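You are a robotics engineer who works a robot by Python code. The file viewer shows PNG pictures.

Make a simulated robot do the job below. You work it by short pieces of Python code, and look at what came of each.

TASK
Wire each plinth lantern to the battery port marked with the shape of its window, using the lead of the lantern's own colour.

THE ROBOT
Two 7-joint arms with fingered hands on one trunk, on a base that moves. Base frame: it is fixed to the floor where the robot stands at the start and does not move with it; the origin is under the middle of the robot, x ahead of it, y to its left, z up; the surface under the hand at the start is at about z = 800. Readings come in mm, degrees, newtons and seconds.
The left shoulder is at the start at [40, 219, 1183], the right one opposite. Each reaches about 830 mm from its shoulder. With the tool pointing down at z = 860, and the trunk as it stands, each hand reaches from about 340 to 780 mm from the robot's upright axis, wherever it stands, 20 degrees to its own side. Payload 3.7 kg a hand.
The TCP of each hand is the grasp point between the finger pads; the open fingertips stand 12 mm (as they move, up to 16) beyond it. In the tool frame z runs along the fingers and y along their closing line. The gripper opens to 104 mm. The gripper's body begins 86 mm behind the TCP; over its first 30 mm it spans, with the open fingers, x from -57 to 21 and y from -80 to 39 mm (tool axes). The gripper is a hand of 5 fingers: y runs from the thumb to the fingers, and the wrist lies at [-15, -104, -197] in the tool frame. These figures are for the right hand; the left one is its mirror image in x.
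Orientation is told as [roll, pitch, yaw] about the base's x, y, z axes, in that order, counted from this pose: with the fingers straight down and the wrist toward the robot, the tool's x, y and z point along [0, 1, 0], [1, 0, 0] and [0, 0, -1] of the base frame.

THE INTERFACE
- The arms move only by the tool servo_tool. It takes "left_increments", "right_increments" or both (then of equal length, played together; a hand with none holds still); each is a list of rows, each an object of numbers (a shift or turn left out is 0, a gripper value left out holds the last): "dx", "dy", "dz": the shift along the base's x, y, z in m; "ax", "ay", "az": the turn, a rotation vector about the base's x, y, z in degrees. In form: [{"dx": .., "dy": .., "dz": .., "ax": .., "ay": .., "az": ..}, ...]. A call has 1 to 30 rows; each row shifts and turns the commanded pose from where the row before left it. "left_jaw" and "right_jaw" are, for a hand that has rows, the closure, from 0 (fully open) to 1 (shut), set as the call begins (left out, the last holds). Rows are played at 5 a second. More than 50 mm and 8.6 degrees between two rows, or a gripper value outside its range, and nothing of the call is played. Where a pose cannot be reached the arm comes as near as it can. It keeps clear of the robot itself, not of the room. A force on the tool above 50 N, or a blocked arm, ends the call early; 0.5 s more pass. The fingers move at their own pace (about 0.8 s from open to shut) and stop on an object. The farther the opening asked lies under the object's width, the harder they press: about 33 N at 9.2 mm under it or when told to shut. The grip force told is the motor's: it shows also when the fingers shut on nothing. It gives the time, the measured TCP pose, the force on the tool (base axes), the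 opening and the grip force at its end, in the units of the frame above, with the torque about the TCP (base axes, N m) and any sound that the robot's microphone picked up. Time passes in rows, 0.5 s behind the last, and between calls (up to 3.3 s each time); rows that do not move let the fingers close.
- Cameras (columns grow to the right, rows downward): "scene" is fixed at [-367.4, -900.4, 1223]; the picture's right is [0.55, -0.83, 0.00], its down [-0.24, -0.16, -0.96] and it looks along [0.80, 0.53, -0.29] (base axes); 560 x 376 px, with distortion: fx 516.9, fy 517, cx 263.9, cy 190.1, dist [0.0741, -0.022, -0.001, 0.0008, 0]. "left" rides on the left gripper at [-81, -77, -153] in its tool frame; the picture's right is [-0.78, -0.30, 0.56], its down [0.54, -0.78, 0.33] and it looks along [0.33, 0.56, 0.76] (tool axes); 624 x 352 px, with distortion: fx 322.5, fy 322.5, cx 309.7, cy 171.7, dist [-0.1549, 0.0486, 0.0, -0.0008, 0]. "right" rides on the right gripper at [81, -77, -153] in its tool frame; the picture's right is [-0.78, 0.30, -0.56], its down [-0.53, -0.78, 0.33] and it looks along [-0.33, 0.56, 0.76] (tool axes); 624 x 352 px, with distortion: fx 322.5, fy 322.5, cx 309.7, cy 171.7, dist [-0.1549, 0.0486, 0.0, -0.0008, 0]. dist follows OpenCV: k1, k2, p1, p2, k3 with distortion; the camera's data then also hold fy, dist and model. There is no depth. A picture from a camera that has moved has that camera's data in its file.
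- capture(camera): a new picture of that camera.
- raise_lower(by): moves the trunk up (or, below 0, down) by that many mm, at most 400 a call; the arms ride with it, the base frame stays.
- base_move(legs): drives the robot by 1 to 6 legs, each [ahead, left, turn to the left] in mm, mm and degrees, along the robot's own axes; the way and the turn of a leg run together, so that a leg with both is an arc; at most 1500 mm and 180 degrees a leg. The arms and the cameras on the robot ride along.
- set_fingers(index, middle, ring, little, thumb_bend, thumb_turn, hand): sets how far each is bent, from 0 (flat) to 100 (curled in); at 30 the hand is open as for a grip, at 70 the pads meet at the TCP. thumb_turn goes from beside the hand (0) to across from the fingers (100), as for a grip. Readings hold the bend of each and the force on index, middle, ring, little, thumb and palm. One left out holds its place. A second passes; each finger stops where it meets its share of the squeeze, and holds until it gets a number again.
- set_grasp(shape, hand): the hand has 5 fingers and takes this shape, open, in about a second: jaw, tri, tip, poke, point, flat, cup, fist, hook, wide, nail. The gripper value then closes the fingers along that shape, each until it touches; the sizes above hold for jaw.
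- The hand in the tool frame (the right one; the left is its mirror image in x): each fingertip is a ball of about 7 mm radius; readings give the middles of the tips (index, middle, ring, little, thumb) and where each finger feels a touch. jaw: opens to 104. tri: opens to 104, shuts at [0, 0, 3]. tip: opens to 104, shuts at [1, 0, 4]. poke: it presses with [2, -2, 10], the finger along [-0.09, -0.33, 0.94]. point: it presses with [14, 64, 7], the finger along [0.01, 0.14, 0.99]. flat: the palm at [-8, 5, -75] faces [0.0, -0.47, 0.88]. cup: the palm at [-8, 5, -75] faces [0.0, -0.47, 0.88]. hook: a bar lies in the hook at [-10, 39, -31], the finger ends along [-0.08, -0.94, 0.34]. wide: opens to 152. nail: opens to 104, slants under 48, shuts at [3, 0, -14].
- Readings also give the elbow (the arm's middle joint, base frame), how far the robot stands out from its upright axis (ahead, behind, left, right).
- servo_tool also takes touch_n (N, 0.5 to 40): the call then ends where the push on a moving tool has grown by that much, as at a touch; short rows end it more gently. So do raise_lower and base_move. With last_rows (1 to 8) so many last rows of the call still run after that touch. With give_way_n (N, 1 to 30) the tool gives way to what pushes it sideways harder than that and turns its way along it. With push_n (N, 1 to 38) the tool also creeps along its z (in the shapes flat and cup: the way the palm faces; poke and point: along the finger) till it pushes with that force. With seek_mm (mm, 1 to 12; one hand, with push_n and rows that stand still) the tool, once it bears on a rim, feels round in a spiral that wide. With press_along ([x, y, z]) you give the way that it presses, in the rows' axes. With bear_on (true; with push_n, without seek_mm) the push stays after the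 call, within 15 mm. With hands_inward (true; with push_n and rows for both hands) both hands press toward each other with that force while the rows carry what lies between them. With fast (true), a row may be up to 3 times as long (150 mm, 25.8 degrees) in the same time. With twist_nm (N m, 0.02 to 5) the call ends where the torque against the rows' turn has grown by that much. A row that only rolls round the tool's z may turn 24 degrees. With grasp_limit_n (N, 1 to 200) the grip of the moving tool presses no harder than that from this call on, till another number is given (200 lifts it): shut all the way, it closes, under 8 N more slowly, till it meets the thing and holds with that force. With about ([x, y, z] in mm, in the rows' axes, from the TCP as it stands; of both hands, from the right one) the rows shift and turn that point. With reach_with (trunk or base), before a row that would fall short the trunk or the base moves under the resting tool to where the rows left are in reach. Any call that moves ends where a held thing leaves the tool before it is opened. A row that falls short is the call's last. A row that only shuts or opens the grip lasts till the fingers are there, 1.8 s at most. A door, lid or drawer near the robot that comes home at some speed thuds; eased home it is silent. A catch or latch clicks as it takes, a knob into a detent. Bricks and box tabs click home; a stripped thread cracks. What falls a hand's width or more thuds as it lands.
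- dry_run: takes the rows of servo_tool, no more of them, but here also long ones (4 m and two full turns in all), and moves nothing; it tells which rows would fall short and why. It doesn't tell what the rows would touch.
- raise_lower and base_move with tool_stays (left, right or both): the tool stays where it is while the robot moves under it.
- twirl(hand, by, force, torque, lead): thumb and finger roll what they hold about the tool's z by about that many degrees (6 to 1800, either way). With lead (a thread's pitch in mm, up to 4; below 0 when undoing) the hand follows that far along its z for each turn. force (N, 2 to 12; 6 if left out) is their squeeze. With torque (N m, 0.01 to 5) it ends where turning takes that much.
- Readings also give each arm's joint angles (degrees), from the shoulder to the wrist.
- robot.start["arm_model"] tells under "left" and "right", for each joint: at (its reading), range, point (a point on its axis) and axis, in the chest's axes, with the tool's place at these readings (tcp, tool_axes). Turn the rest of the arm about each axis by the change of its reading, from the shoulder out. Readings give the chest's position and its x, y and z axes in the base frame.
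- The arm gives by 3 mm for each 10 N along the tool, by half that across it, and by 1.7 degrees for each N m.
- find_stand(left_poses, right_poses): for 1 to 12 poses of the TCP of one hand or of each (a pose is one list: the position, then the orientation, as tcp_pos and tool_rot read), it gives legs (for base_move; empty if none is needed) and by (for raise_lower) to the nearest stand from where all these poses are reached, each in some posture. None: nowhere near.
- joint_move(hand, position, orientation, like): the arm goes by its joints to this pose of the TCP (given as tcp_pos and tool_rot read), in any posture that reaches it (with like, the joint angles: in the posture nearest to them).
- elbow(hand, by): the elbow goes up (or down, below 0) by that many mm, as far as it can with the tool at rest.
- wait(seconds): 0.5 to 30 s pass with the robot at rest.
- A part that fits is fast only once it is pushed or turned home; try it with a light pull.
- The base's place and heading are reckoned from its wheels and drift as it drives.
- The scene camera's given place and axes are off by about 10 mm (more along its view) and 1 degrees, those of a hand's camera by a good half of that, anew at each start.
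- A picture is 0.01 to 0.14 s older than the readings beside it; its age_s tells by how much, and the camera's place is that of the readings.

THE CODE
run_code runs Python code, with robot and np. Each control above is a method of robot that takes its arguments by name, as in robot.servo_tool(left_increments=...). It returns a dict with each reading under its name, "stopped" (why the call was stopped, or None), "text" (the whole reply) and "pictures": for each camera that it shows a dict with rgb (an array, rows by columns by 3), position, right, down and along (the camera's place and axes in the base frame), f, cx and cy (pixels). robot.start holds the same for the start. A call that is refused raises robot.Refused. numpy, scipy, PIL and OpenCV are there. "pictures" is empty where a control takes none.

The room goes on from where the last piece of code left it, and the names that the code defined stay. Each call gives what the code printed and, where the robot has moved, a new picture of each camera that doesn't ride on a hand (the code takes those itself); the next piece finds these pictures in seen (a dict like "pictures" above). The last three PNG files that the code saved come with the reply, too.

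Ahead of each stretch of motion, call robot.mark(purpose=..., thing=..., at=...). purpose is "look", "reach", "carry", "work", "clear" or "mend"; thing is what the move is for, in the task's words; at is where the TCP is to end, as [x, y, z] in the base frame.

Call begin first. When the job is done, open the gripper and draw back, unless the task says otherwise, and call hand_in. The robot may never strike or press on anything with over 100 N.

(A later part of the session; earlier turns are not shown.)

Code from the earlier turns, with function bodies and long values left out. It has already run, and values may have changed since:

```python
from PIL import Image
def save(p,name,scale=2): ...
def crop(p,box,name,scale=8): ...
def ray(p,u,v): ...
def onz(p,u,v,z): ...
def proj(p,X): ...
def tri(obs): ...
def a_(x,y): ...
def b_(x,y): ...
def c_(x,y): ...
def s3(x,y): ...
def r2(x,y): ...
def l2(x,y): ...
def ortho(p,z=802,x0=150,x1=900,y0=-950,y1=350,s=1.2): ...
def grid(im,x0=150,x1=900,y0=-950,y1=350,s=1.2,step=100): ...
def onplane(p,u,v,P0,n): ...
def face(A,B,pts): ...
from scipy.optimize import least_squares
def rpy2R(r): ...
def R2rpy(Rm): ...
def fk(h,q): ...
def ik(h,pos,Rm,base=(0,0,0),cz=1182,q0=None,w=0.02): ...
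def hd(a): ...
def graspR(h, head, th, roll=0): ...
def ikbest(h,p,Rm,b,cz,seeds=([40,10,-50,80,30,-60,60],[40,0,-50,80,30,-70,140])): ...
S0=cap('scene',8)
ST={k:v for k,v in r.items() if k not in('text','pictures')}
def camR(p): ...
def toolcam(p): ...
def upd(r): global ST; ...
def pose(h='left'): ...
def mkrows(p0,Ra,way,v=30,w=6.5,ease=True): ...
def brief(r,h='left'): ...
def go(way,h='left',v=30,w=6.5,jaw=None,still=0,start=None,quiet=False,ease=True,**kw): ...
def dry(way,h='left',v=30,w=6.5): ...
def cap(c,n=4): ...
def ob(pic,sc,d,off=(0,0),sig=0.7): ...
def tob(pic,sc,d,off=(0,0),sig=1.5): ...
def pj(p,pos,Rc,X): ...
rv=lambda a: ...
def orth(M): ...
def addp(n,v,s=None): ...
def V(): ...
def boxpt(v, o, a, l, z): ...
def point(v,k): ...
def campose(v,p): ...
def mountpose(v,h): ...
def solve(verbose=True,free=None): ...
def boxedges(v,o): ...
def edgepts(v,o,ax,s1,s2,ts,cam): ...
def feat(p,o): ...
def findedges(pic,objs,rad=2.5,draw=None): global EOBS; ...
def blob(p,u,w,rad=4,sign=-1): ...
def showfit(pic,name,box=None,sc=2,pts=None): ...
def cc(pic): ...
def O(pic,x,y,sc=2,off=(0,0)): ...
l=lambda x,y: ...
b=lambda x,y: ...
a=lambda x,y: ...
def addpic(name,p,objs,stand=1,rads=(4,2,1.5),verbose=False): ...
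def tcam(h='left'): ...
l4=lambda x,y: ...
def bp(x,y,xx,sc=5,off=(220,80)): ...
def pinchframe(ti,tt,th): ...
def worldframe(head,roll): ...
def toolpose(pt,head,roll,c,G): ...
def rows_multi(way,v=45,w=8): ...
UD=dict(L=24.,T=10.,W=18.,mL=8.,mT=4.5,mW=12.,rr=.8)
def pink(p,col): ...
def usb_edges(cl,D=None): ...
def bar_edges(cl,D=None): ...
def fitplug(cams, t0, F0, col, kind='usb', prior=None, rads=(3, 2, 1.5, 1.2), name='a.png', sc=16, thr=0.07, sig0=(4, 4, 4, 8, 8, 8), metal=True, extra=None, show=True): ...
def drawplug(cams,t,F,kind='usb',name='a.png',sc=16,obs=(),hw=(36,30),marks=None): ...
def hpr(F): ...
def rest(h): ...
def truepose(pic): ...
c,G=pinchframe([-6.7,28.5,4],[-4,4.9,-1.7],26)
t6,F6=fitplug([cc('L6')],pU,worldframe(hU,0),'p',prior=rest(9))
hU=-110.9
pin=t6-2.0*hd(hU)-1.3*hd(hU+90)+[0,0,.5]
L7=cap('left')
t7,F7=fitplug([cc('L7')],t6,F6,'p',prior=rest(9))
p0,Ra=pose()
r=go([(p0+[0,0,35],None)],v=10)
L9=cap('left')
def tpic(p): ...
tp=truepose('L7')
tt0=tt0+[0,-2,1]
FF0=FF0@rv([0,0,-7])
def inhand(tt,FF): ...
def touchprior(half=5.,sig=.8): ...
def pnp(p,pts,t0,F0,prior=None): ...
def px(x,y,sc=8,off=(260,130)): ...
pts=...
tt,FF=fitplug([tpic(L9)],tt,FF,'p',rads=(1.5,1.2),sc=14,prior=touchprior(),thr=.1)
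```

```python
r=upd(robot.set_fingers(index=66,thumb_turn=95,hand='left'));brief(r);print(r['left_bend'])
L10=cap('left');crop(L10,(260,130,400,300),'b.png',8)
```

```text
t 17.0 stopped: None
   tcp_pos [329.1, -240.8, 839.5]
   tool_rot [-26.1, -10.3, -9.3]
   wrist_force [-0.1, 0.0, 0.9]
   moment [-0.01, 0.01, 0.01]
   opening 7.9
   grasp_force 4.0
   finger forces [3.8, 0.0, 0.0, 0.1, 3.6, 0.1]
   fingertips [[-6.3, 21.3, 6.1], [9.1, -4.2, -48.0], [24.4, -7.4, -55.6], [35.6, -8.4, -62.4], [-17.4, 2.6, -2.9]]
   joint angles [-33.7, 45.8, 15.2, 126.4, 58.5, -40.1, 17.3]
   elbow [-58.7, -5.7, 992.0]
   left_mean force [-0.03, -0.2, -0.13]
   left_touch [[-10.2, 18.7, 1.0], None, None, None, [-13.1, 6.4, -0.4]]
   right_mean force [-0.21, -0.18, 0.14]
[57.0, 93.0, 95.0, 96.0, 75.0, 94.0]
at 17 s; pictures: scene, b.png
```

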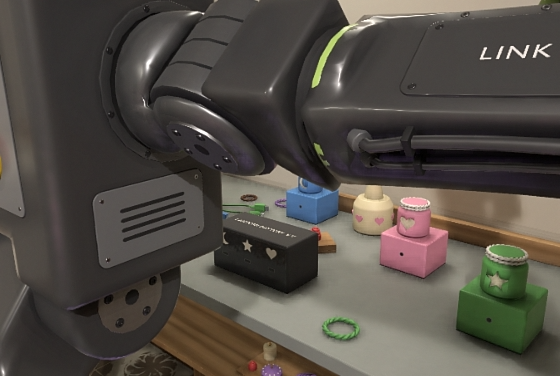

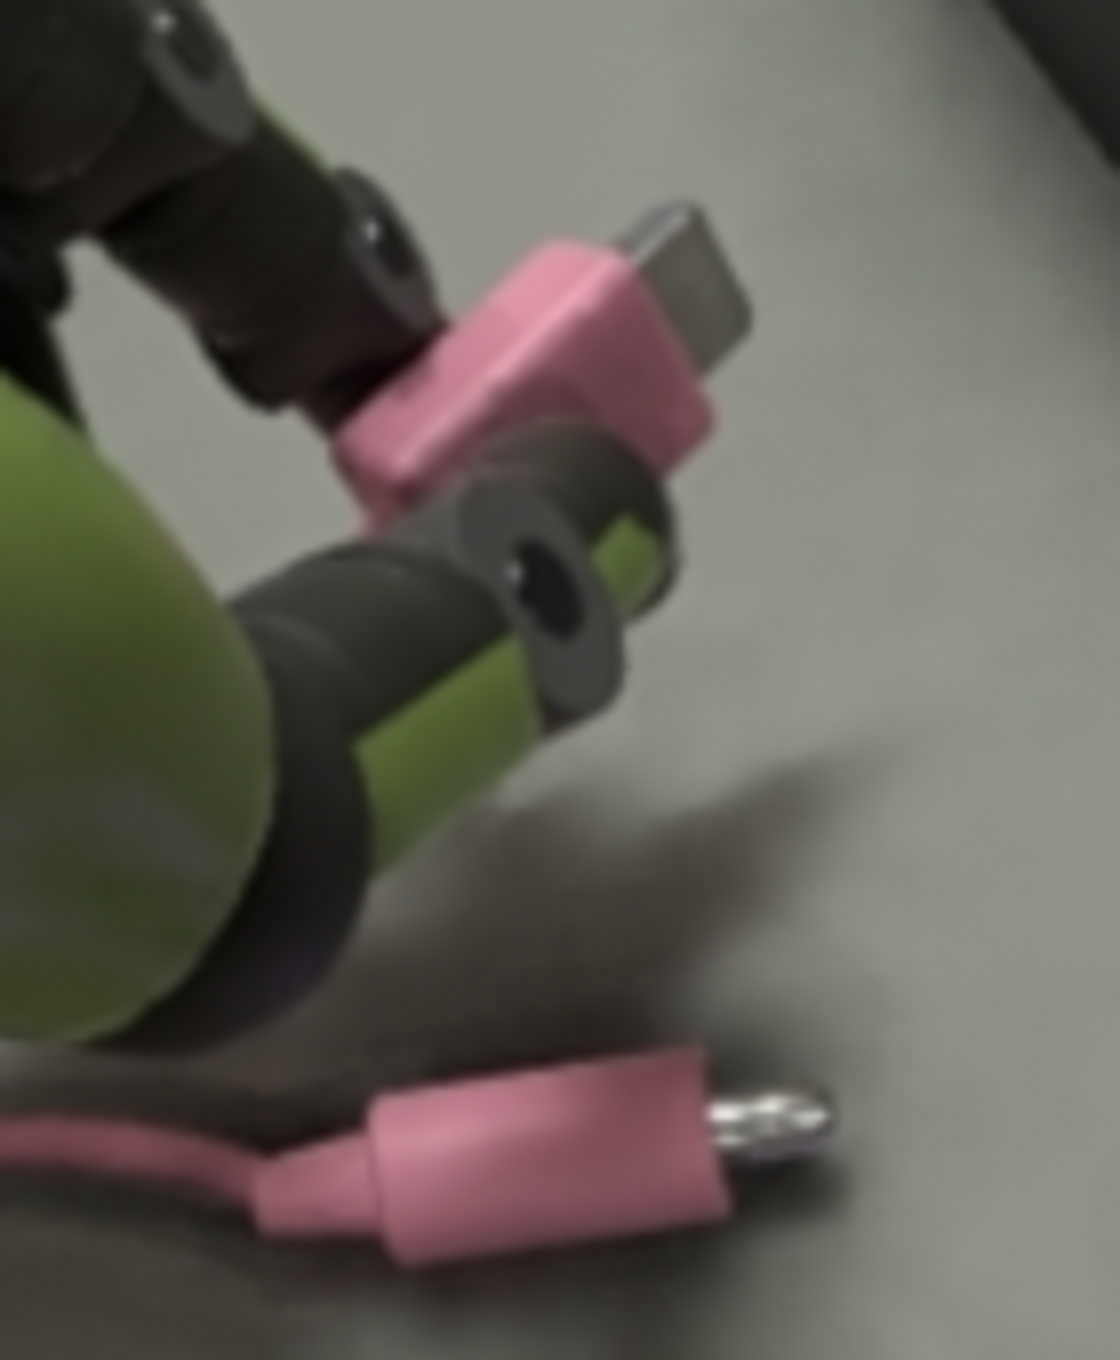

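```python
robot.mark(purpose='mend',thing='pink lead, flat plug',at=[329,-241,840])
r=upd(robot.set_fingers(index=66,thumb_turn=98.5,hand='left'));brief(r);print(r['left_bend'])
L11=cap('left');crop(L11,(260,130,400,300),'b.png',8)
```

```text
t 18.0 stopped: None
   tcp_pos [329.1, -240.8, 839.5]
   tool_rot [-26.1, -10.3, -9.3]
   wrist_force [-0.4, -0.3, 0.1]
   moment [0.02, 0.02, 0.0]
   opening 5.9
   grasp_force 8.4
   finger forces [8.2, 0.0, 0.0, 0.0, 8.4, 0.1]
   fingertips [[-7.2, 22.9, 6.6], [9.1, -4.2, -48.0], [24.4, -7.4, -55.6], [35.6, -8.4, -62.4], [-6.8, 2.1, -3.8]]
   joint angles [-33.7, 45.8, 15.2, 126.4, 58.5, -40.1, 17.3]
   elbow [-55.4, -6.3, 991.0]
   left_mean force [-0.39, 0.12, -0.12]
   left_touch [[-6.6, 19.1, 1.8], None, None, None, [-7.3, 8.2, -1.5]]
   right_mean force [-0.36, -0.25, -0.11]
[57.0, 93.0, 95.0, 96.0, 75.0, 99.0]
at 18 s; pictures: scene, b.png
```

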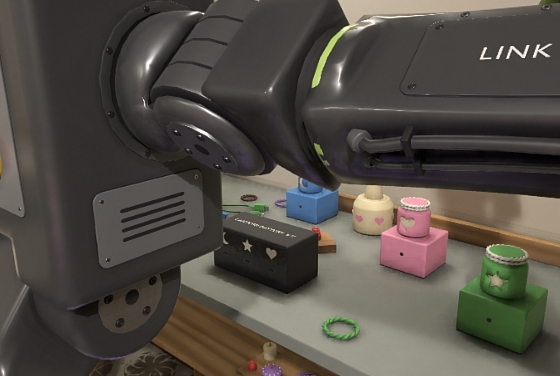

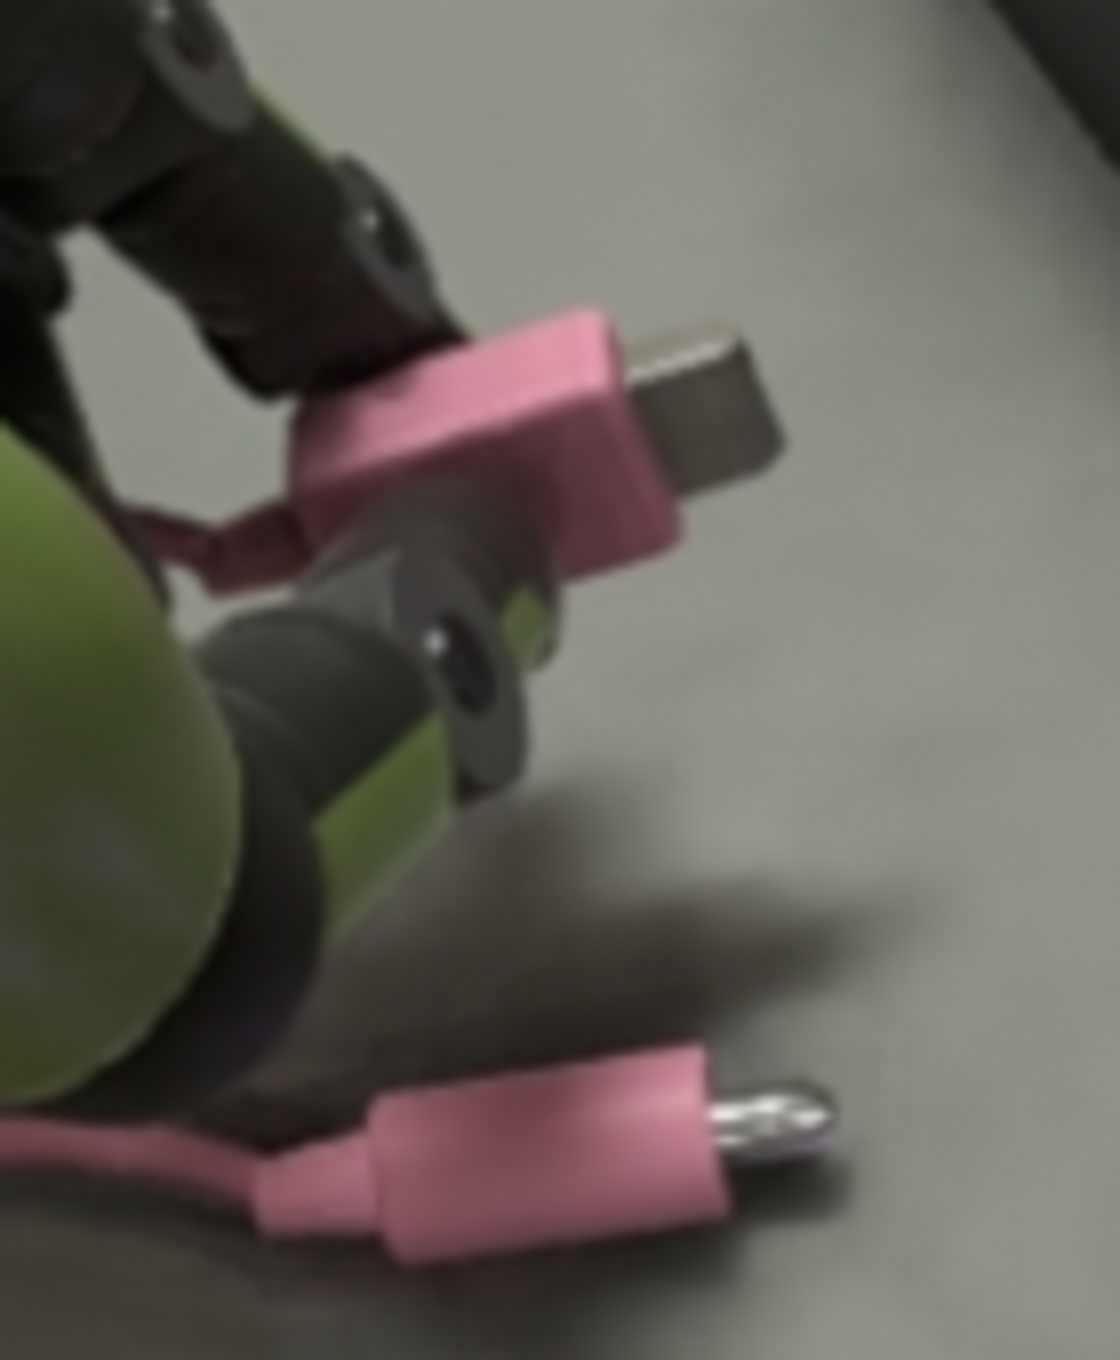

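```python
pts=[([12.3,4.7,8.7],*px(600,307)),([12.3,-4.7,8.7],*px(613,390)),([12.3,-4.7,-8.7],*px(683,540)),([-12.3,4.7,8.7],*px(297,405)),([-12.3,-4.7,8.7],*px(293,488)),([12.5,-2.25,6],*px(630,385)),([12.5,-2.25,-6],*px(680,497)),([-23,0,0],*px(205,568)),([21.5,-1,0],*px(765,385))]
tt,FF=pnp(tpic(L11),pts,tt0,FF0,touchprior());inhand(tt,FF)
tt,FF=fitplug([tpic(L11)],tt,FF,'p',rads=(1.5,1.2),sc=14,prior=touchprior(),thr=.1);inhand(tt,FF)
for nme,X in {'tDIP':[-7,-13,-21],'tMCP':[-6,-28,-47],'iPIP':[-10,37,-35],'iDIP':[-8,29,-10],'mid DIP':[10,4,-30],'little':[45,10,-48],'cam':[-81,-77,-153],'wrist':[15,-104,-197]}.items(): print(nme,FF.T@(np.array(X)-tt))
addpic('L11',L11,'bu')
hB=V()['b'][2];hp=point(V(),'heartP');print(hp,hB)
def plugpose(tip,head,roll,tt,FF,D=None,pitch=0):
    D=D or UD;Fw=rv(-pitch*hd(head+90))@worldframe(head,roll);Rt=Fw@FF.T
    return np.array(tip)-Fw[:,0]*(D['L']/2+D['mL'])-Rt@tt,Rt
tp=truepose('L11');print('now',hpr(tp[1]@FF),tp[0]+tp[1]@tt)
way=[plugpose([300,-320,865],-65,35,tt,FF),plugpose([280,-400,860],-25,72,tt,FF),plugpose(hp-25*hd(hB)+[0,0,8],hB,90,tt,FF)]
for w_ in way: print(w_[0],R2rpy(w_[1]))
_=dry(way+[plugpose(hp+9*hd(hB),hB,90,tt,FF)])
```

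```text
pnp res [-0.  -0.8  0.4 -0.6  0.6  0.3 -0.7 -0.   0.4  0.4 -0.5  0.3 -0.6 -0.2
  0.5 -0.3 -0.1  1. ]
centre [-11.4  12.6   2.8] axis [-0.955 -0.128  0.266] n [-0.036  0.946  0.323]
tips in plug frame [array([-4.3, 10.8, -1.6]), array([ -4.8, -12.3,   1.5])]
touch in plug frame [array([-5.7,  5.6,  1.4]), array([-4.5, -5.7,  1.4])]
fit [-0.7  0.3 -0.6 -1.8  0.9  1.2] sd [0.13 0.51 0.48 0.61 0.65 0.82] n 75 cost 15.0
centre [-10.5  12.8   3.2] axis [-0.951 -0.113  0.288] n [-0.007  0.938  0.346]
tips in plug frame [array([-3.3, 10.6, -0.7]), array([ -4.4, -12.5,   1.6])]
touch in plug frame [array([-4.9,  5.4,  2.1]), array([-3.9, -6. ,  1.7])]
tDIP [ -7.4 -32.6  12.1]
tMCP [-14.2 -55.7  30.1]
iPIP [-14.2   9.5  41.9]
iDIP [-8.  10.6 16.3]
mid DIP [-28.1 -19.9  20.4]
little [-67.2 -20.7  27.7]
cam [  32.2 -137.8  131.9]
wrist [ -68.8 -179.   132.7]
L11 [-1.01  0.87  0.89 -0.05  0.04  0.14] 72
[ 317.5 -470.1  832.3] -8.31700576575526
now [-107.2    8.     8. ] [ 338.8 -251.1  842.2]
[ 274.7 -297.6  868.8] [-15.   15.7  31.7]
[ 248.3 -394.5  871.2] [-8.4 52.3 75.6]
[ 261.4 -466.5  853.5] [  1.1  69.8 100.7]
22 left hand would fall short: row 6, 7, 8 (row 6: joint 4 at its end (1 is at the shoulder); short by 9.0 mm and 5.0 degrees; another posture of the arm reaches the last pose; with reach_with the robot looks for a place from which the rows are in reach)
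left fingertips at the last pose, as now bent (base frame): [[301.0, -467.0, 823.0], [279.0, -430.0, 865.0], [262.0, -425.0, 871.0], [250.0, -422.0, 874.0], [301.0, -465.0, 844.0]]
at 18 s; pictures: scene, a.png
```

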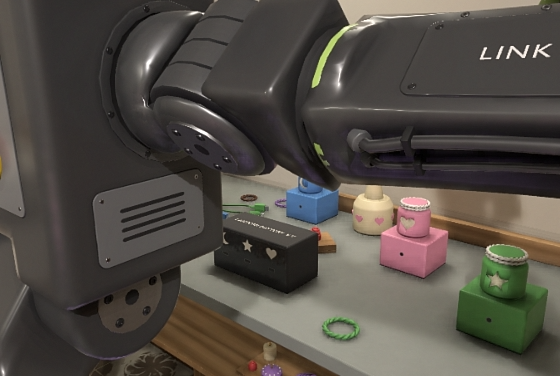

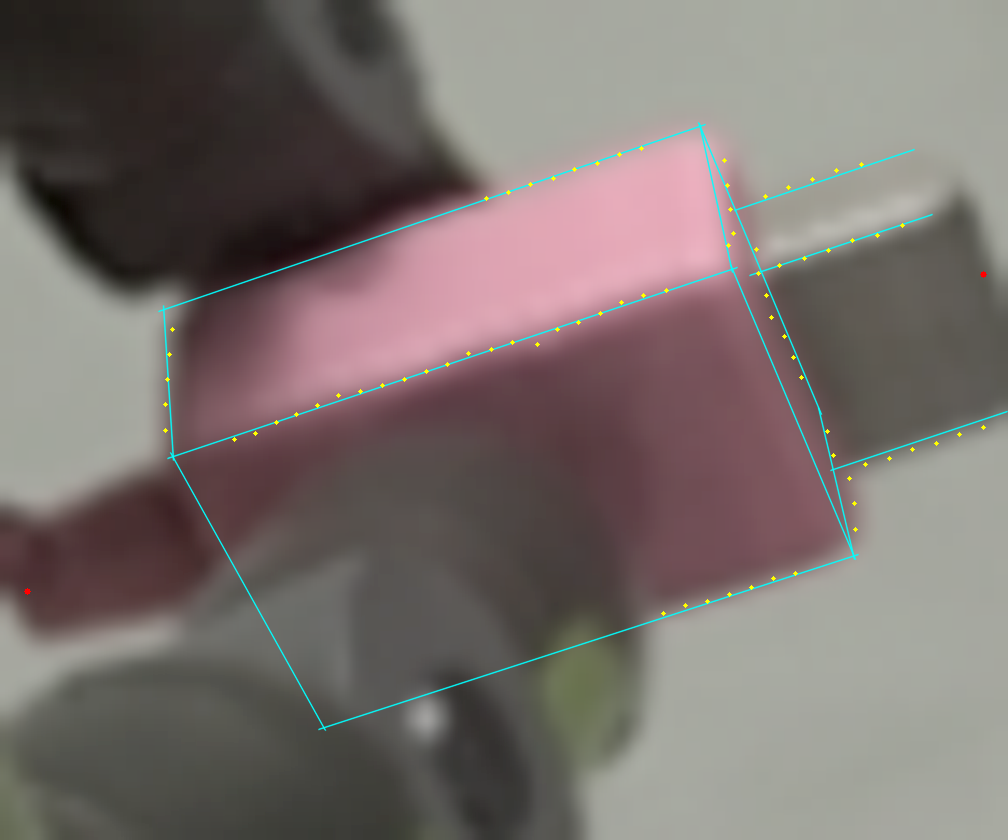

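```python
HS=np.array([[-7,23,6,7],[-8,29,-10,9],[-10,37,-35,10],[-11,22,-75,14],[-7,2,-4,8],[-7,-13,-21,11],[-6,-28,-47,13],[-6,-32,-72,19],[10,22,-35,10],[10,4,-30,9],[27,20,-38,10],[27,2,-35,9],[43,15,-48,9],[43,0,-45,9],[10,22,-75,13],[27,20,-78,13],[45,15,-82,13],[-2,5,-100,22],[35,5,-100,22],[0,-35,-115,25],[35,-35,-115,25],[15,-65,-145,40],[15,-104,-197,55],[-81,-77,-153,32],[-50,-75,-155,25]],float)
def obstacles():
    v=V();zt=v['zt'][0];B=[]
    for o in 'bupg':
        c_,Rz,hs,_=boxedges(v,o);B.append((o,c_,Rz,hs))
        if o!='b':B.append((o+'jar',c_+[0,0,32.5+38],Rz,np.array([31,31,38.])))
    B+= [('bottle',np.array([665,-505,zt+45]),np.eye(3),np.array([45,45,45.])),('neck',np.array([665,-505,zt+130]),np.eye(3),np.array([20,20,45.])),('knob',np.array([510,-450,zt+25]),rv([0,0,45]),np.array([35,35,25.])),('sample',np.array([715,80,zt+110]),np.eye(3),np.array([55,55,110.]))]
    return B
def clear(p,Rt,extra=None,hs_=None):
    H=HS if hs_ is None else hs_
    if extra is not None:H=np.vstack([H,extra])
    X=H[:,:3]@Rt.T+p;out=[]
    d=X[:,2]-V()['zt'][0]-1.5-H[:,3];out.append((d.min(),'table',int(d.argmin())))
    for nm,c_,Rz,hs in OB:
        q=np.abs((X-c_)@Rz)-hs;d=np.linalg.norm(np.maximum(q,0),axis=1)+np.minimum(q.max(1),0)-H[:,3];out.append((d.min(),nm,int(d.argmin())))
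    out.sort();return out
OB=obstacles()
def checkpath(way,start=None,v=30,w=6.5,extra=None,hs_=None):
    p,Rt=start or pose();rows,_=mkrows(p,Rt,way,v,w);p=np.array(p,float)
    sh=np.array(ST['chest position'])+np.array(ST['chest axes']).T@[38,221,0]
    for i,r_ in enumerate(rows):
        p=p+np.array([r_['dx'],r_['dy'],r_['dz']])*1000;Rt=rv([r_['ax'],r_['ay'],r_['az']])@Rt
        cl=clear(p,Rt,extra,hs_);print(i+1,p.round(),'wrist',round(np.linalg.norm(p+Rt@[15,-104,-197]-sh)),[(round(a_),b_,c_) for a_,b_,c_ in cl[:2]])
way=[plugpose([312,-290,850],-92,35,tt,FF),plugpose([300,-335,850],-58,62,tt,FF),plugpose([296,-405,848],-25,83,tt,FF),plugpose(hp-25*hd(hB)+[0,0,5],hB,90,tt,FF)]
checkpath(way,extra=[np.r_[tt+FF[:,0]*16,7]])
_=dry(way+[plugpose(hp+9*hd(hB),hB,90,tt,FF)])
```

```text
1 [ 326. -242.  841.] wrist 303 [(36, 'table', 0), (50, 'b', 25)]
2 [ 319. -244.  845.] wrist 289 [(37, 'table', 0), (49, 'b', 25)]
3 [ 313. -248.  848.] wrist 279 [(38, 'table', 0), (47, 'b', 25)]
4 [ 307. -252.  851.] wrist 272 [(39, 'table', 0), (45, 'b', 25)]
5 [ 302. -256.  853.] wrist 270 [(38, 'table', 0), (44, 'b', 25)]
6 [ 297. -261.  854.] wrist 272 [(38, 'table', 0), (42, 'b', 25)]
7 [ 293. -267.  856.] wrist 273 [(38, 'table', 0), (39, 'b', 25)]
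8 [ 289. -274.  857.] wrist 276 [(37, 'b', 25), (37, 'table', 0)]
9 [ 285. -282.  858.] wrist 279 [(35, 'b', 25), (37, 'table', 0)]
10 [ 281. -291.  858.] wrist 283 [(33, 'b', 25), (37, 'table', 0)]
11 [ 278. -300.  859.] wrist 288 [(33, 'b', 25), (36, 'table', 0)]
12 [ 276. -310.  859.] wrist 293 [(33, 'b', 25), (35, 'table', 0)]
13 [ 274. -320.  860.] wrist 295 [(33, 'b', 25), (35, 'table', 0)]
14 [ 272. -331.  860.] wrist 296 [(33, 'b', 25), (34, 'table', 0)]
15 [ 270. -343.  860.] wrist 295 [(32, 'b', 25), (34, 'table', 0)]
16 [ 269. -357.  860.] wrist 294 [(31, 'b', 25), (33, 'table', 0)]
17 [ 267. -371.  860.] wrist 293 [(30, 'b', 25), (33, 'table', 0)]
18 [ 266. -387.  861.] wrist 291 [(30, 'b', 25), (32, 'table', 0)]
19 [ 265. -405.  860.] wrist 287 [(28, 'b', 25), (31, 'table', 1)]
20 [ 263. -427.  857.] wrist 283 [(27, 'b', 25), (27, 'table', 1)]
21 [ 262. -453.  853.] wrist 281 [(22, 'table', 1), (25, 'b', 25)]
22 [ 261. -466.  851.] wrist 282 [(19, 'table', 1), (23, 'b', 25)]
23 every row is in reach
left fingertips at the last pose, as now bent (base frame): [[301.0, -468.0, 823.0], [279.0, -430.0, 865.0], [262.0, -425.0, 871.0], [250.0, -422.0, 874.0], [301.0, -465.0, 844.0]]
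at 18 s; pictures: scene
```

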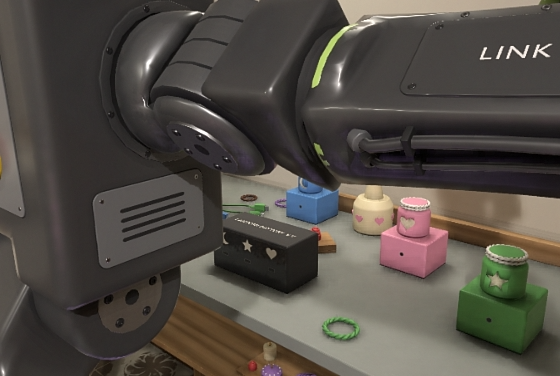

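```python
robot.mark(purpose='carry',thing='pink lead, flat plug',at=way[-1][0].tolist())
r=go(way,start=truepose('L11'))
L12=cap('left');S12=cap('scene');save(L12,'left.png');crop(S12,(205,215,305,305),'b.png',12)
```

```text
t 22.8 stopped: None
   tcp_pos [262.0, -468.1, 851.7]
   tool_rot [0.2, 70.3, 99.7]
   wrist_force [-0.5, 0.1, -0.3]
   moment [-0.03, -0.03, -0.01]
   opening 5.9
   grasp_force 7.7
   finger forces [8.2, 0.0, 0.1, 0.0, 8.2, 0.1]
   fingertips [[-7.2, 22.9, 6.6], [9.1, -4.2, -48.0], [24.4, -7.4, -55.6], [35.6, -8.4, -62.4], [-6.8, 2.1, -3.8]]
   joint angles [-1.9, 23.4, -22.7, 133.2, 41.7, -90.9, 151.3]
   elbow [36.8, -137.1, 887.3]
   left_touch [[-6.9, 19.0, 1.7], None, None, None, [-8.2, 8.2, -1.9]]
   left joints allow a turn about the tool's z of [360.0, -40.0]
   rows 22 err [ 0.6 -1.6  1.2] [-0.5 -0.4 -0.2]
at 23 s; pictures: scene, left.png, b.png
```

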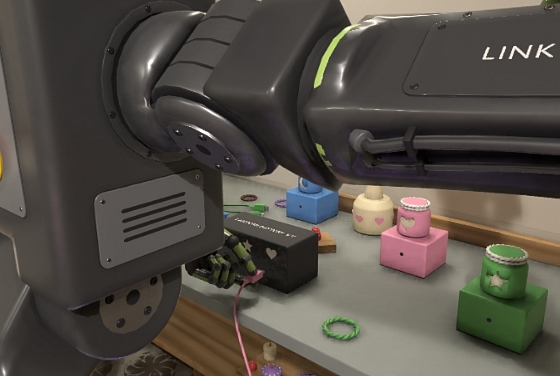

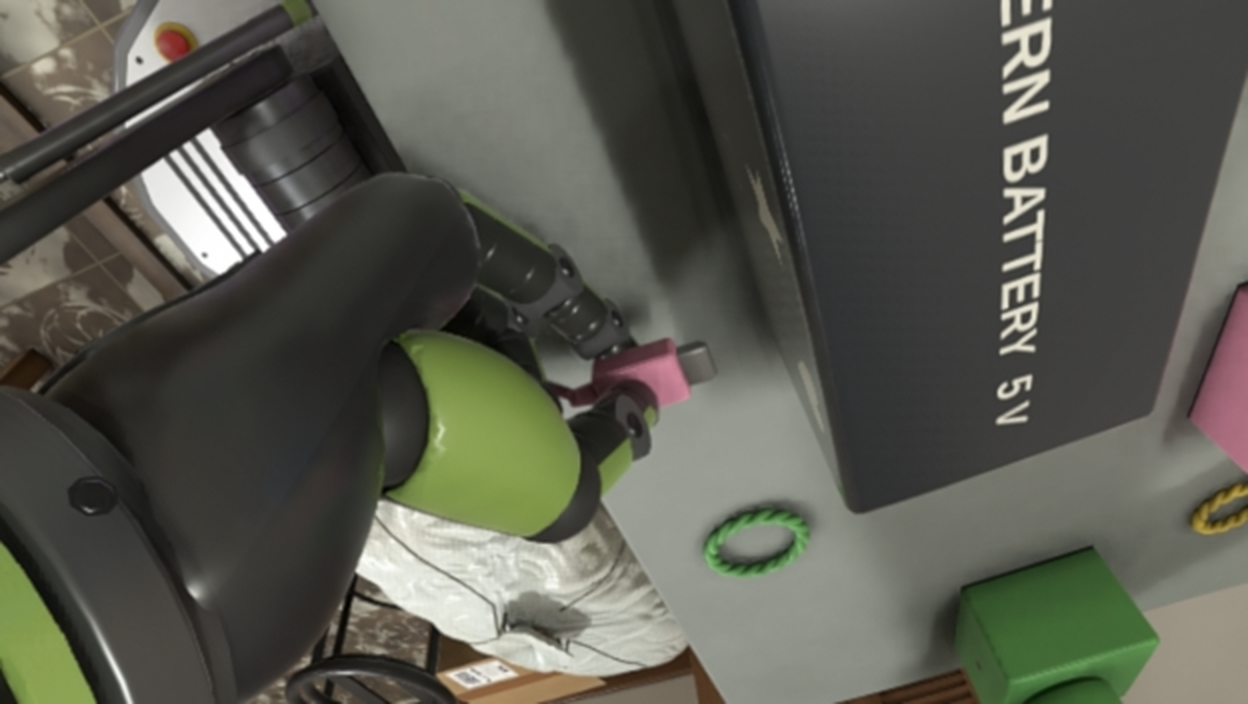

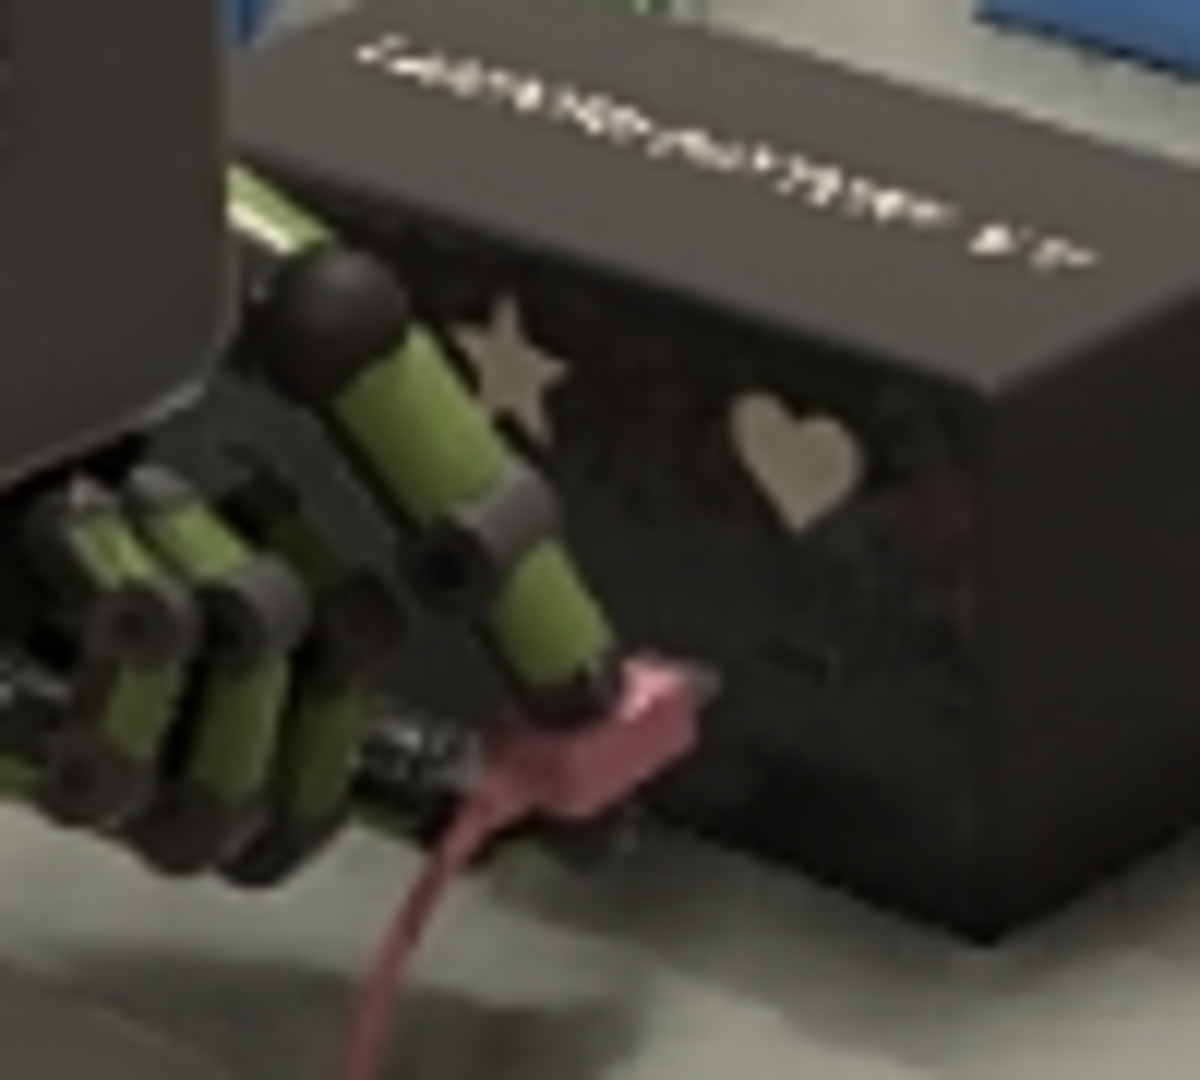

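```python
print([l_ for l_ in r['text'].split('\n') if 'sound' in l_ or 'hear' in l_], [k for k in r if 'left' not in k and 'right' not in k])
S13=cap('scene');R13=cap('right')
a=np.array(Image.fromarray(S13['rgb']).crop((130,240,350,376)).resize((220*7,136*7),Image.BICUBIC));Image.fromarray((255*(a/255.)**0.6).astype(np.uint8)).save('a.png')
a=np.array(Image.fromarray(S0['rgb']).crop((130,240,350,376)).resize((220*7,136*7),Image.BICUBIC));Image.fromarray((255*(a/255.)**0.6).astype(np.uint8)).save('b.png')
save(R13,'right.png')
print(np.abs(S13['rgb'].astype(int)-S12['rgb'])[300:376,220:270].max())
```

```text
[] ['stopped', 'text', 'time', 'robot x, y, heading', 'stands out', 'chest position', 'chest axes', 'pictures']
69
at 28 s; pictures: a.png, b.png, right.png
```

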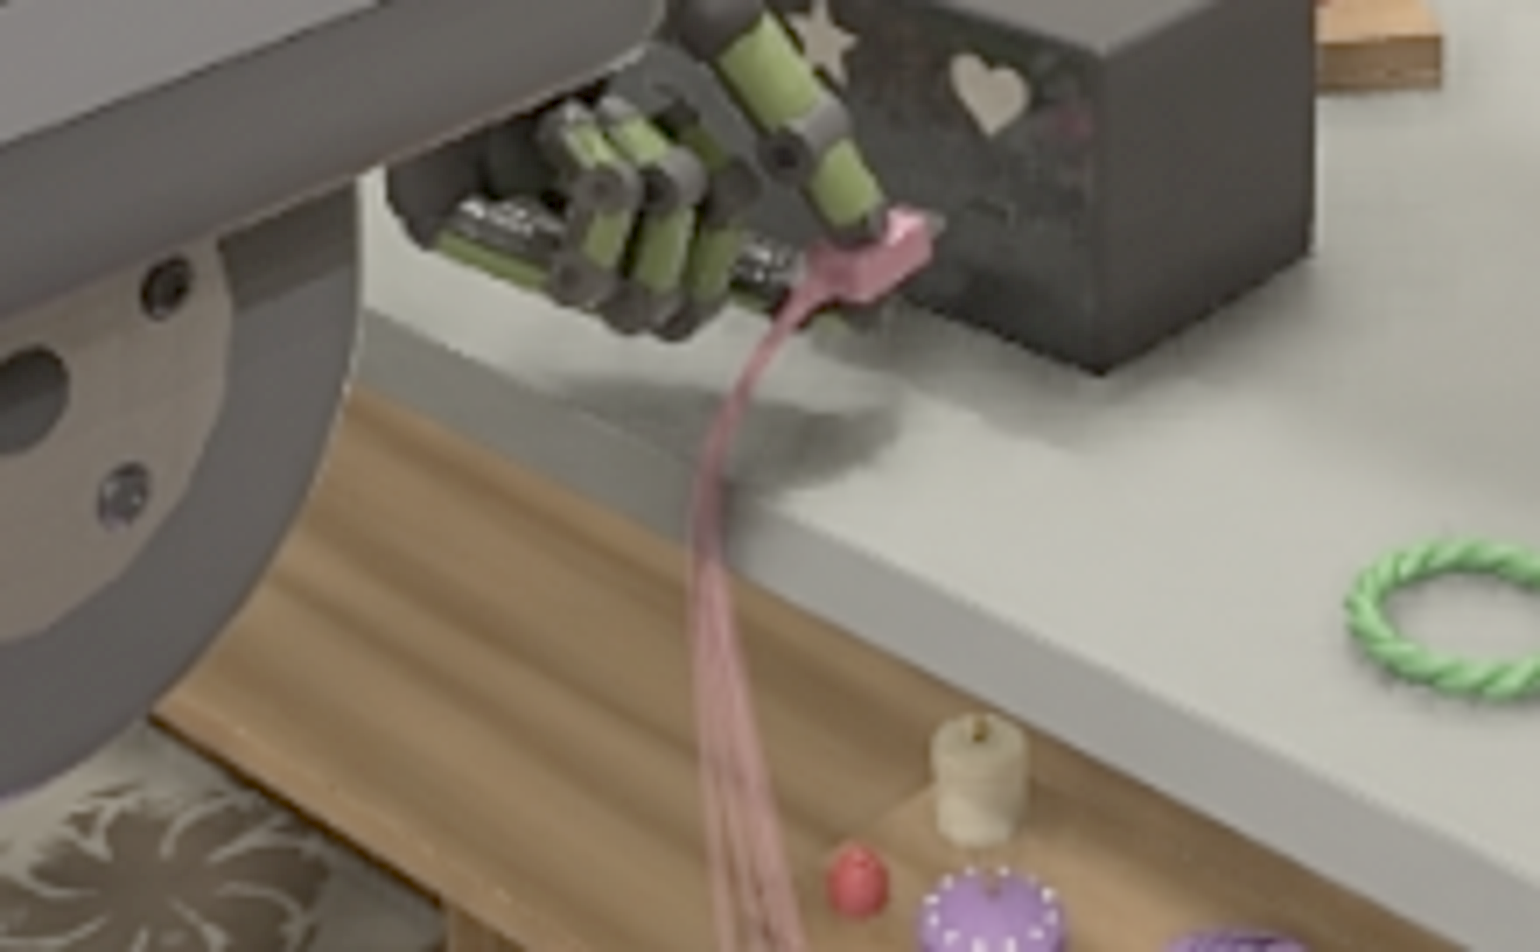

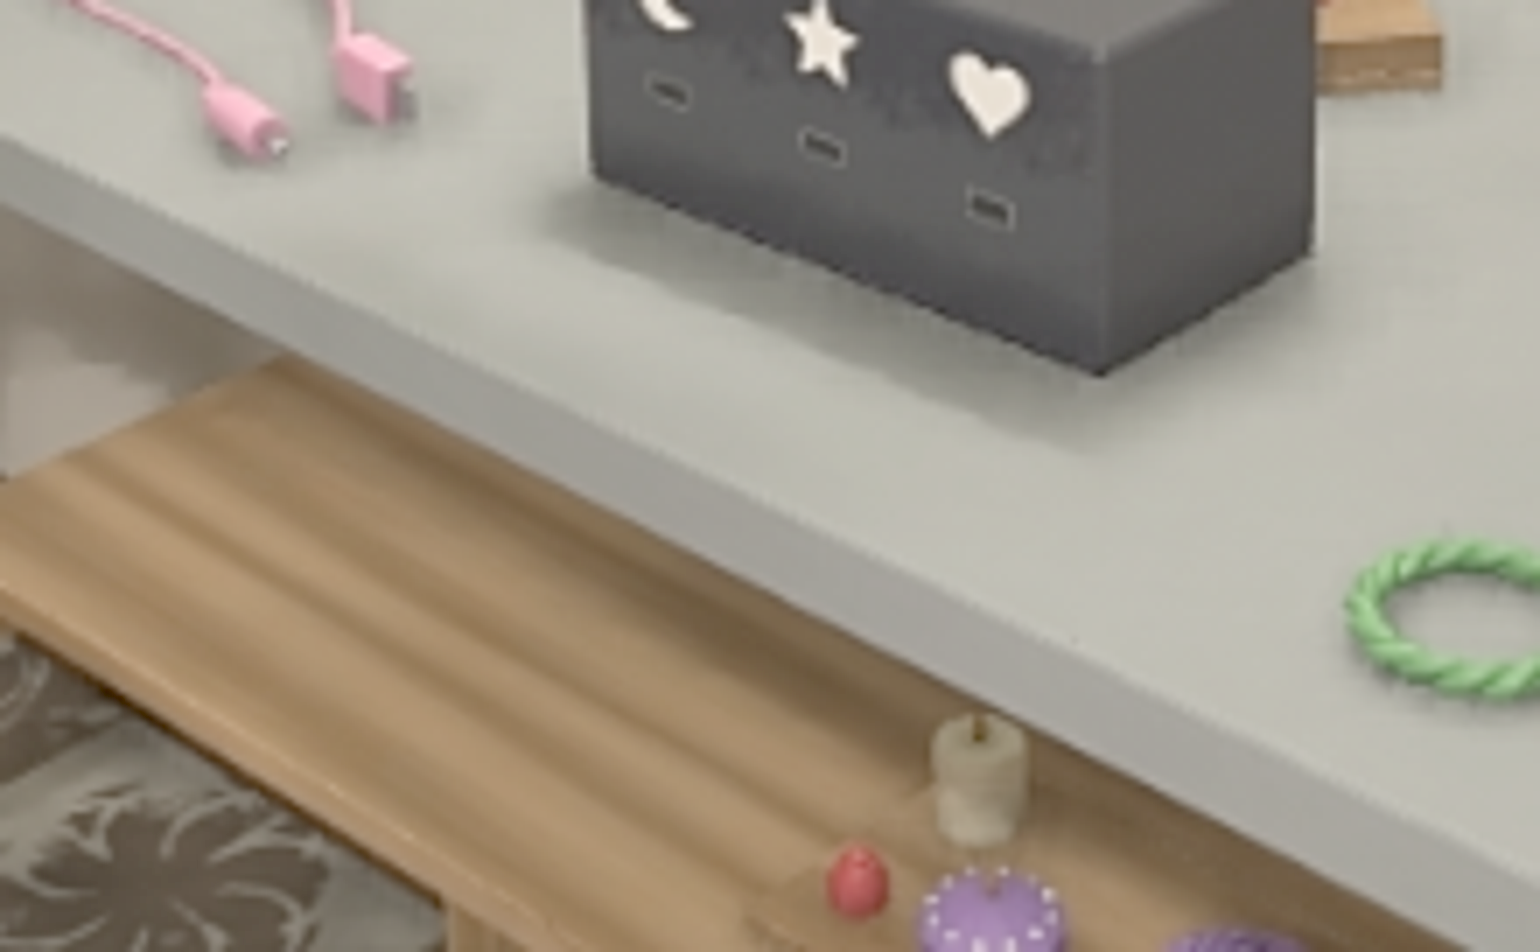

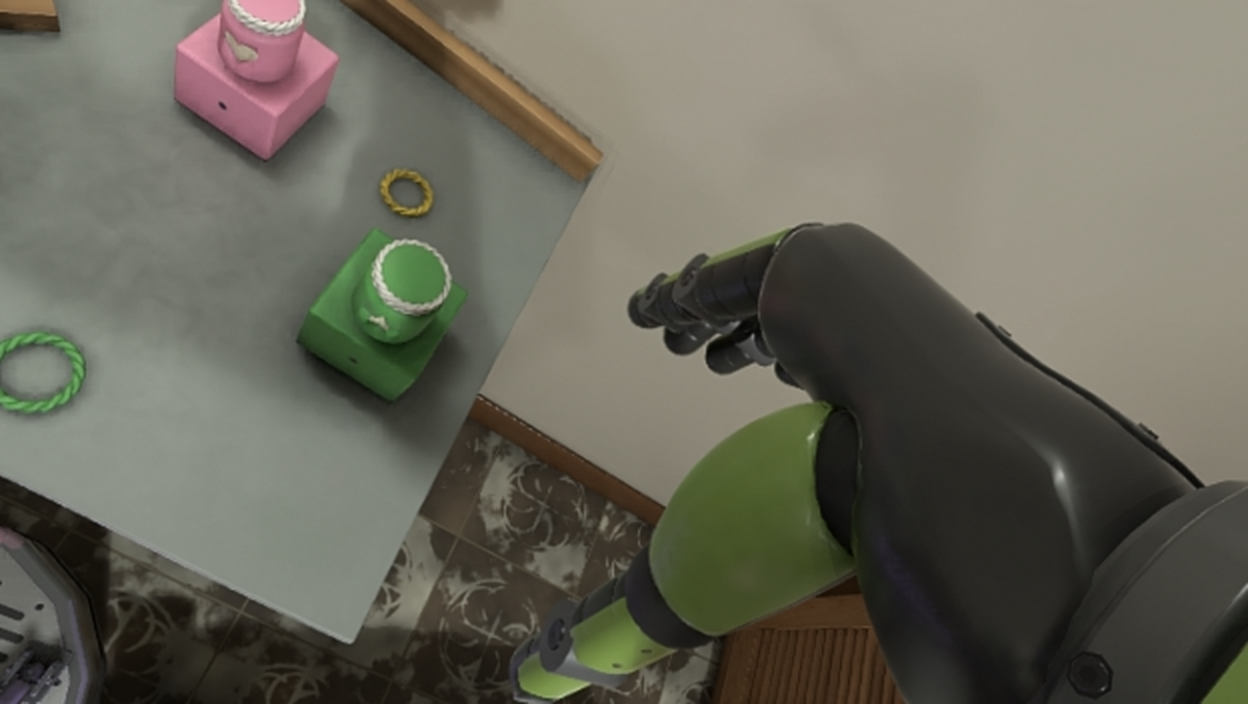

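```python
base=ST['robot x, y, heading']
for pos in([430,-600,808],[430,-650,808],[440,-700,808]):
    out=[]
    for hh in(-130,-100,-70,-40,-10):
        Rt=graspR('left',hh,25,0);q,e,pts=ikbest('left',pos,Rt,base,1182);cl=clear(np.array(pos,float),Rt)[1]
        out.append(f"{hh}: e{e:.0f} j2 {q[1]:.0f} j6 {q[5]:.0f} cl {cl[0]:.0f}{cl[1]}")
    print(pos,' | '.join(out))
def holdpose(ctr,head,pitch,roll=90):
    Fw=rv(-pitch*hd(head+90))@worldframe(head,roll);Rt=Fw@FF.T;return np.array(ctr,float)-Rt@tt,Rt
q0=ST['left_joint angles']
for ctr in([290,-550,1100],[280,-560,1320],[450,-640,1310]):
    for head,pitch in[(-9,0),(-9,40),(-9,70),(-40,40),(-40,70)]:
        p_,Rt=holdpose(ctr,head,pitch);q,e,pts=ik('left',p_,Rt,base,1182,q0);print(ctr,head,pitch,round(e),q.round(),pts[3].round(),(p_+Rt@[15,-104,-197]).round())
# lead length from the first pictures
tr=[(485,460),(478,420),(440,385),(360,330),(285,297),(235,290),(170,305),(125,340),(145,380),(220,422),(300,462),(335,485),(350,505)]
X=np.array([onz(*a(*u) if False else O('S0',u[0],u[1],7,(110,180)),799.5) for u in tr]);print(np.linalg.norm(np.diff(X,axis=0),axis=1).sum())
```

```text
[430, -600, 808] -130: e0 j2 14 j6 -55 cl 16b | -100: e0 j2 12 j6 -63 cl -0table | -70: e0 j2 2 j6 -81 cl -0table | -40: e0 j2 -9 j6 -100 cl 12b | -10: e0 j2 -20 j6 -111 cl 41b
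[430, -650, 808] -130: e0 j2 6 j6 -53 cl -0table | -100: e0 j2 4 j6 -62 cl 15p | -70: e0 j2 -5 j6 -80 cl 23p | -40: e0 j2 -17 j6 -97 cl 36p | -10: e26 j2 -20 j6 -103 cl 22gjar
[440, -700, 808] -130: e0 j2 -3 j6 -51 cl -6pjar | -100: e0 j2 -4 j6 -59 cl 10p | -70: e0 j2 -13 j6 -76 cl 5p | -40: e12 j2 -20 j6 -89 cl 17gjar | -10: e60 j2 -20 j6 -97 cl -0table
[290, -550, 1100] -9 0 65 [  42.    8.  -23.  129.   64. -112.  169.] [ 237. -251.  962.] [ 243. -408. 1279.]
[290, -550, 1100] -9 40 38 [  46.    7.  -43.  141.   30. -112.  169.] [ 248. -265.  974.] [ 145. -393. 1193.]
[290, -550, 1100] -9 70 38 [  6.  15. -51. 141. -25. -53. 148.] [  65. -194.  875.] [ 121. -389. 1097.]
[290, -550, 1100] -40 40 0 [ 34.  16. -21. 138.  62. -95. 135.] [ 205. -203.  937.] [ 247. -340. 1193.]
[290, -550, 1100] -40 70 0 [ 12.  24. -23. 140.  54. -55. 105.] [ 106. -146.  899.] [ 228. -325. 1097.]
[280, -560, 1320] -9 0 0 [ 161.   26. -115.  100.  158.  -63.  169.] [ 130. -146. 1457.] [ 233. -418. 1499.]
[280, -560, 1320] -9 40 58 [  80.    6.  -25.  128.   59. -112.  169.] [ 322. -279. 1146.] [ 135. -403. 1413.]
[280, -560, 1320] -9 70 17 [  80.    6.  -40.  141.   31. -112.  169.] [ 322. -284. 1145.] [ 111. -399. 1317.]
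[280, -560, 1320] -40 40 0 [  79.    5.  -16.  120.   79. -112.  159.] [ 322. -282. 1141.] [ 237. -350. 1413.]
[280, -560, 1320] -40 70 0 [ 60.   8. -16. 137.  60. -90. 138.] [ 294. -257. 1044.] [ 218. -335. 1317.]
[450, -640, 1310] -9 0 0 [ 101.   -7.  -30.   56.   69. -112.  168.] [ 301. -346. 1260.] [ 403. -498. 1489.]
[450, -640, 1310] -9 40 0 [  79.   -7.  -27.   96.   35. -105.  155.] [ 307. -351. 1141.] [ 305. -483. 1403.]
[450, -640, 1310] -9 70 0 [ 63.  -3. -34. 111.  14. -83. 142.] [ 289. -327. 1055.] [ 281. -479. 1307.]
[450, -640, 1310] -40 40 0 [ 80.  -3. -18.  81.  62. -98. 124.] [ 316. -322. 1146.] [ 407. -430. 1403.]
[450, -640, 1310] -40 70 0 [ 63.   1. -20.  98.  58. -71. 108.] [ 294. -299. 1054.] [ 388. -415. 1307.]
411.6273147750959
at 28 s; pictures: none, as the robot has not moved
```

```python
way=[holdpose([268,-520,880],-28,12),holdpose([315,-565,1000],-45,35),holdpose([325,-565,1150],-45,50),holdpose([335,-568,1268],-45,52)]
checkpath(way,v=30)
_=dry(way+[holdpose([460,-690,1280],-45,52),holdpose([440,-570,1100],-45,45),holdpose([340,-570,950],-35,20),holdpose([275,-500,860],-20,5)],v=48,w=8)
```

```text
1 [ 260. -476.  855.] wrist 282 [(22, 'table', 2), (43, 'b', 0)]
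2 [ 257. -492.  864.] wrist 285 [(31, 'table', 2), (42, 'b', 1)]
3 [ 255. -506.  876.] wrist 287 [(36, 'b', 2), (43, 'table', 2)]
4 [ 255. -518.  890.] wrist 290 [(29, 'b', 2), (58, 'table', 2)]
5 [ 260. -529.  909.] wrist 291 [(18, 'b', 2), (77, 'table', 2)]
6 [ 272. -541.  934.] wrist 298 [(20, 'b', 2), (101, 'table', 2)]
7 [ 286. -551.  962.] wrist 307 [(48, 'b', 2), (130, 'table', 10)]
8 [ 298. -556.  991.] wrist 315 [(74, 'b', 16), (154, 'table', 16)]
9 [ 302. -557. 1019.] wrist 315 [(95, 'b', 16), (178, 'table', 16)]
10 [ 305. -557. 1047.] wrist 308 [(120, 'b', 16), (196, 'pjar', 2)]
11 [ 306. -557. 1077.] wrist 303 [(146, 'b', 16), (209, 'pjar', 2)]
12 [ 308. -557. 1107.] wrist 300 [(173, 'b', 16), (225, 'pjar', 2)]
13 [ 309. -557. 1137.] wrist 299 [(200, 'b', 16), (244, 'pjar', 2)]
14 [ 311. -557. 1166.] wrist 302 [(228, 'b', 16), (264, 'pjar', 2)]
15 [ 314. -557. 1195.] wrist 309 [(257, 'b', 16), (286, 'pjar', 2)]
16 [ 316. -558. 1225.] wrist 319 [(285, 'b', 16), (309, 'pjar', 2)]
17 [ 319. -559. 1254.] wrist 331 [(314, 'b', 16), (332, 'pjar', 2)]
18 [ 320. -560. 1269.] wrist 337 [(329, 'b', 16), (344, 'pjar', 2)]
28 every row is in reach
left fingertips at the last pose, as now bent (base frame): [[273.0, -500.0, 850.0], [255.0, -457.0, 890.0], [239.0, -449.0, 895.0], [228.0, -443.0, 897.0], [271.0, -496.0, 871.0]]
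at 31 s; pictures: scene
```

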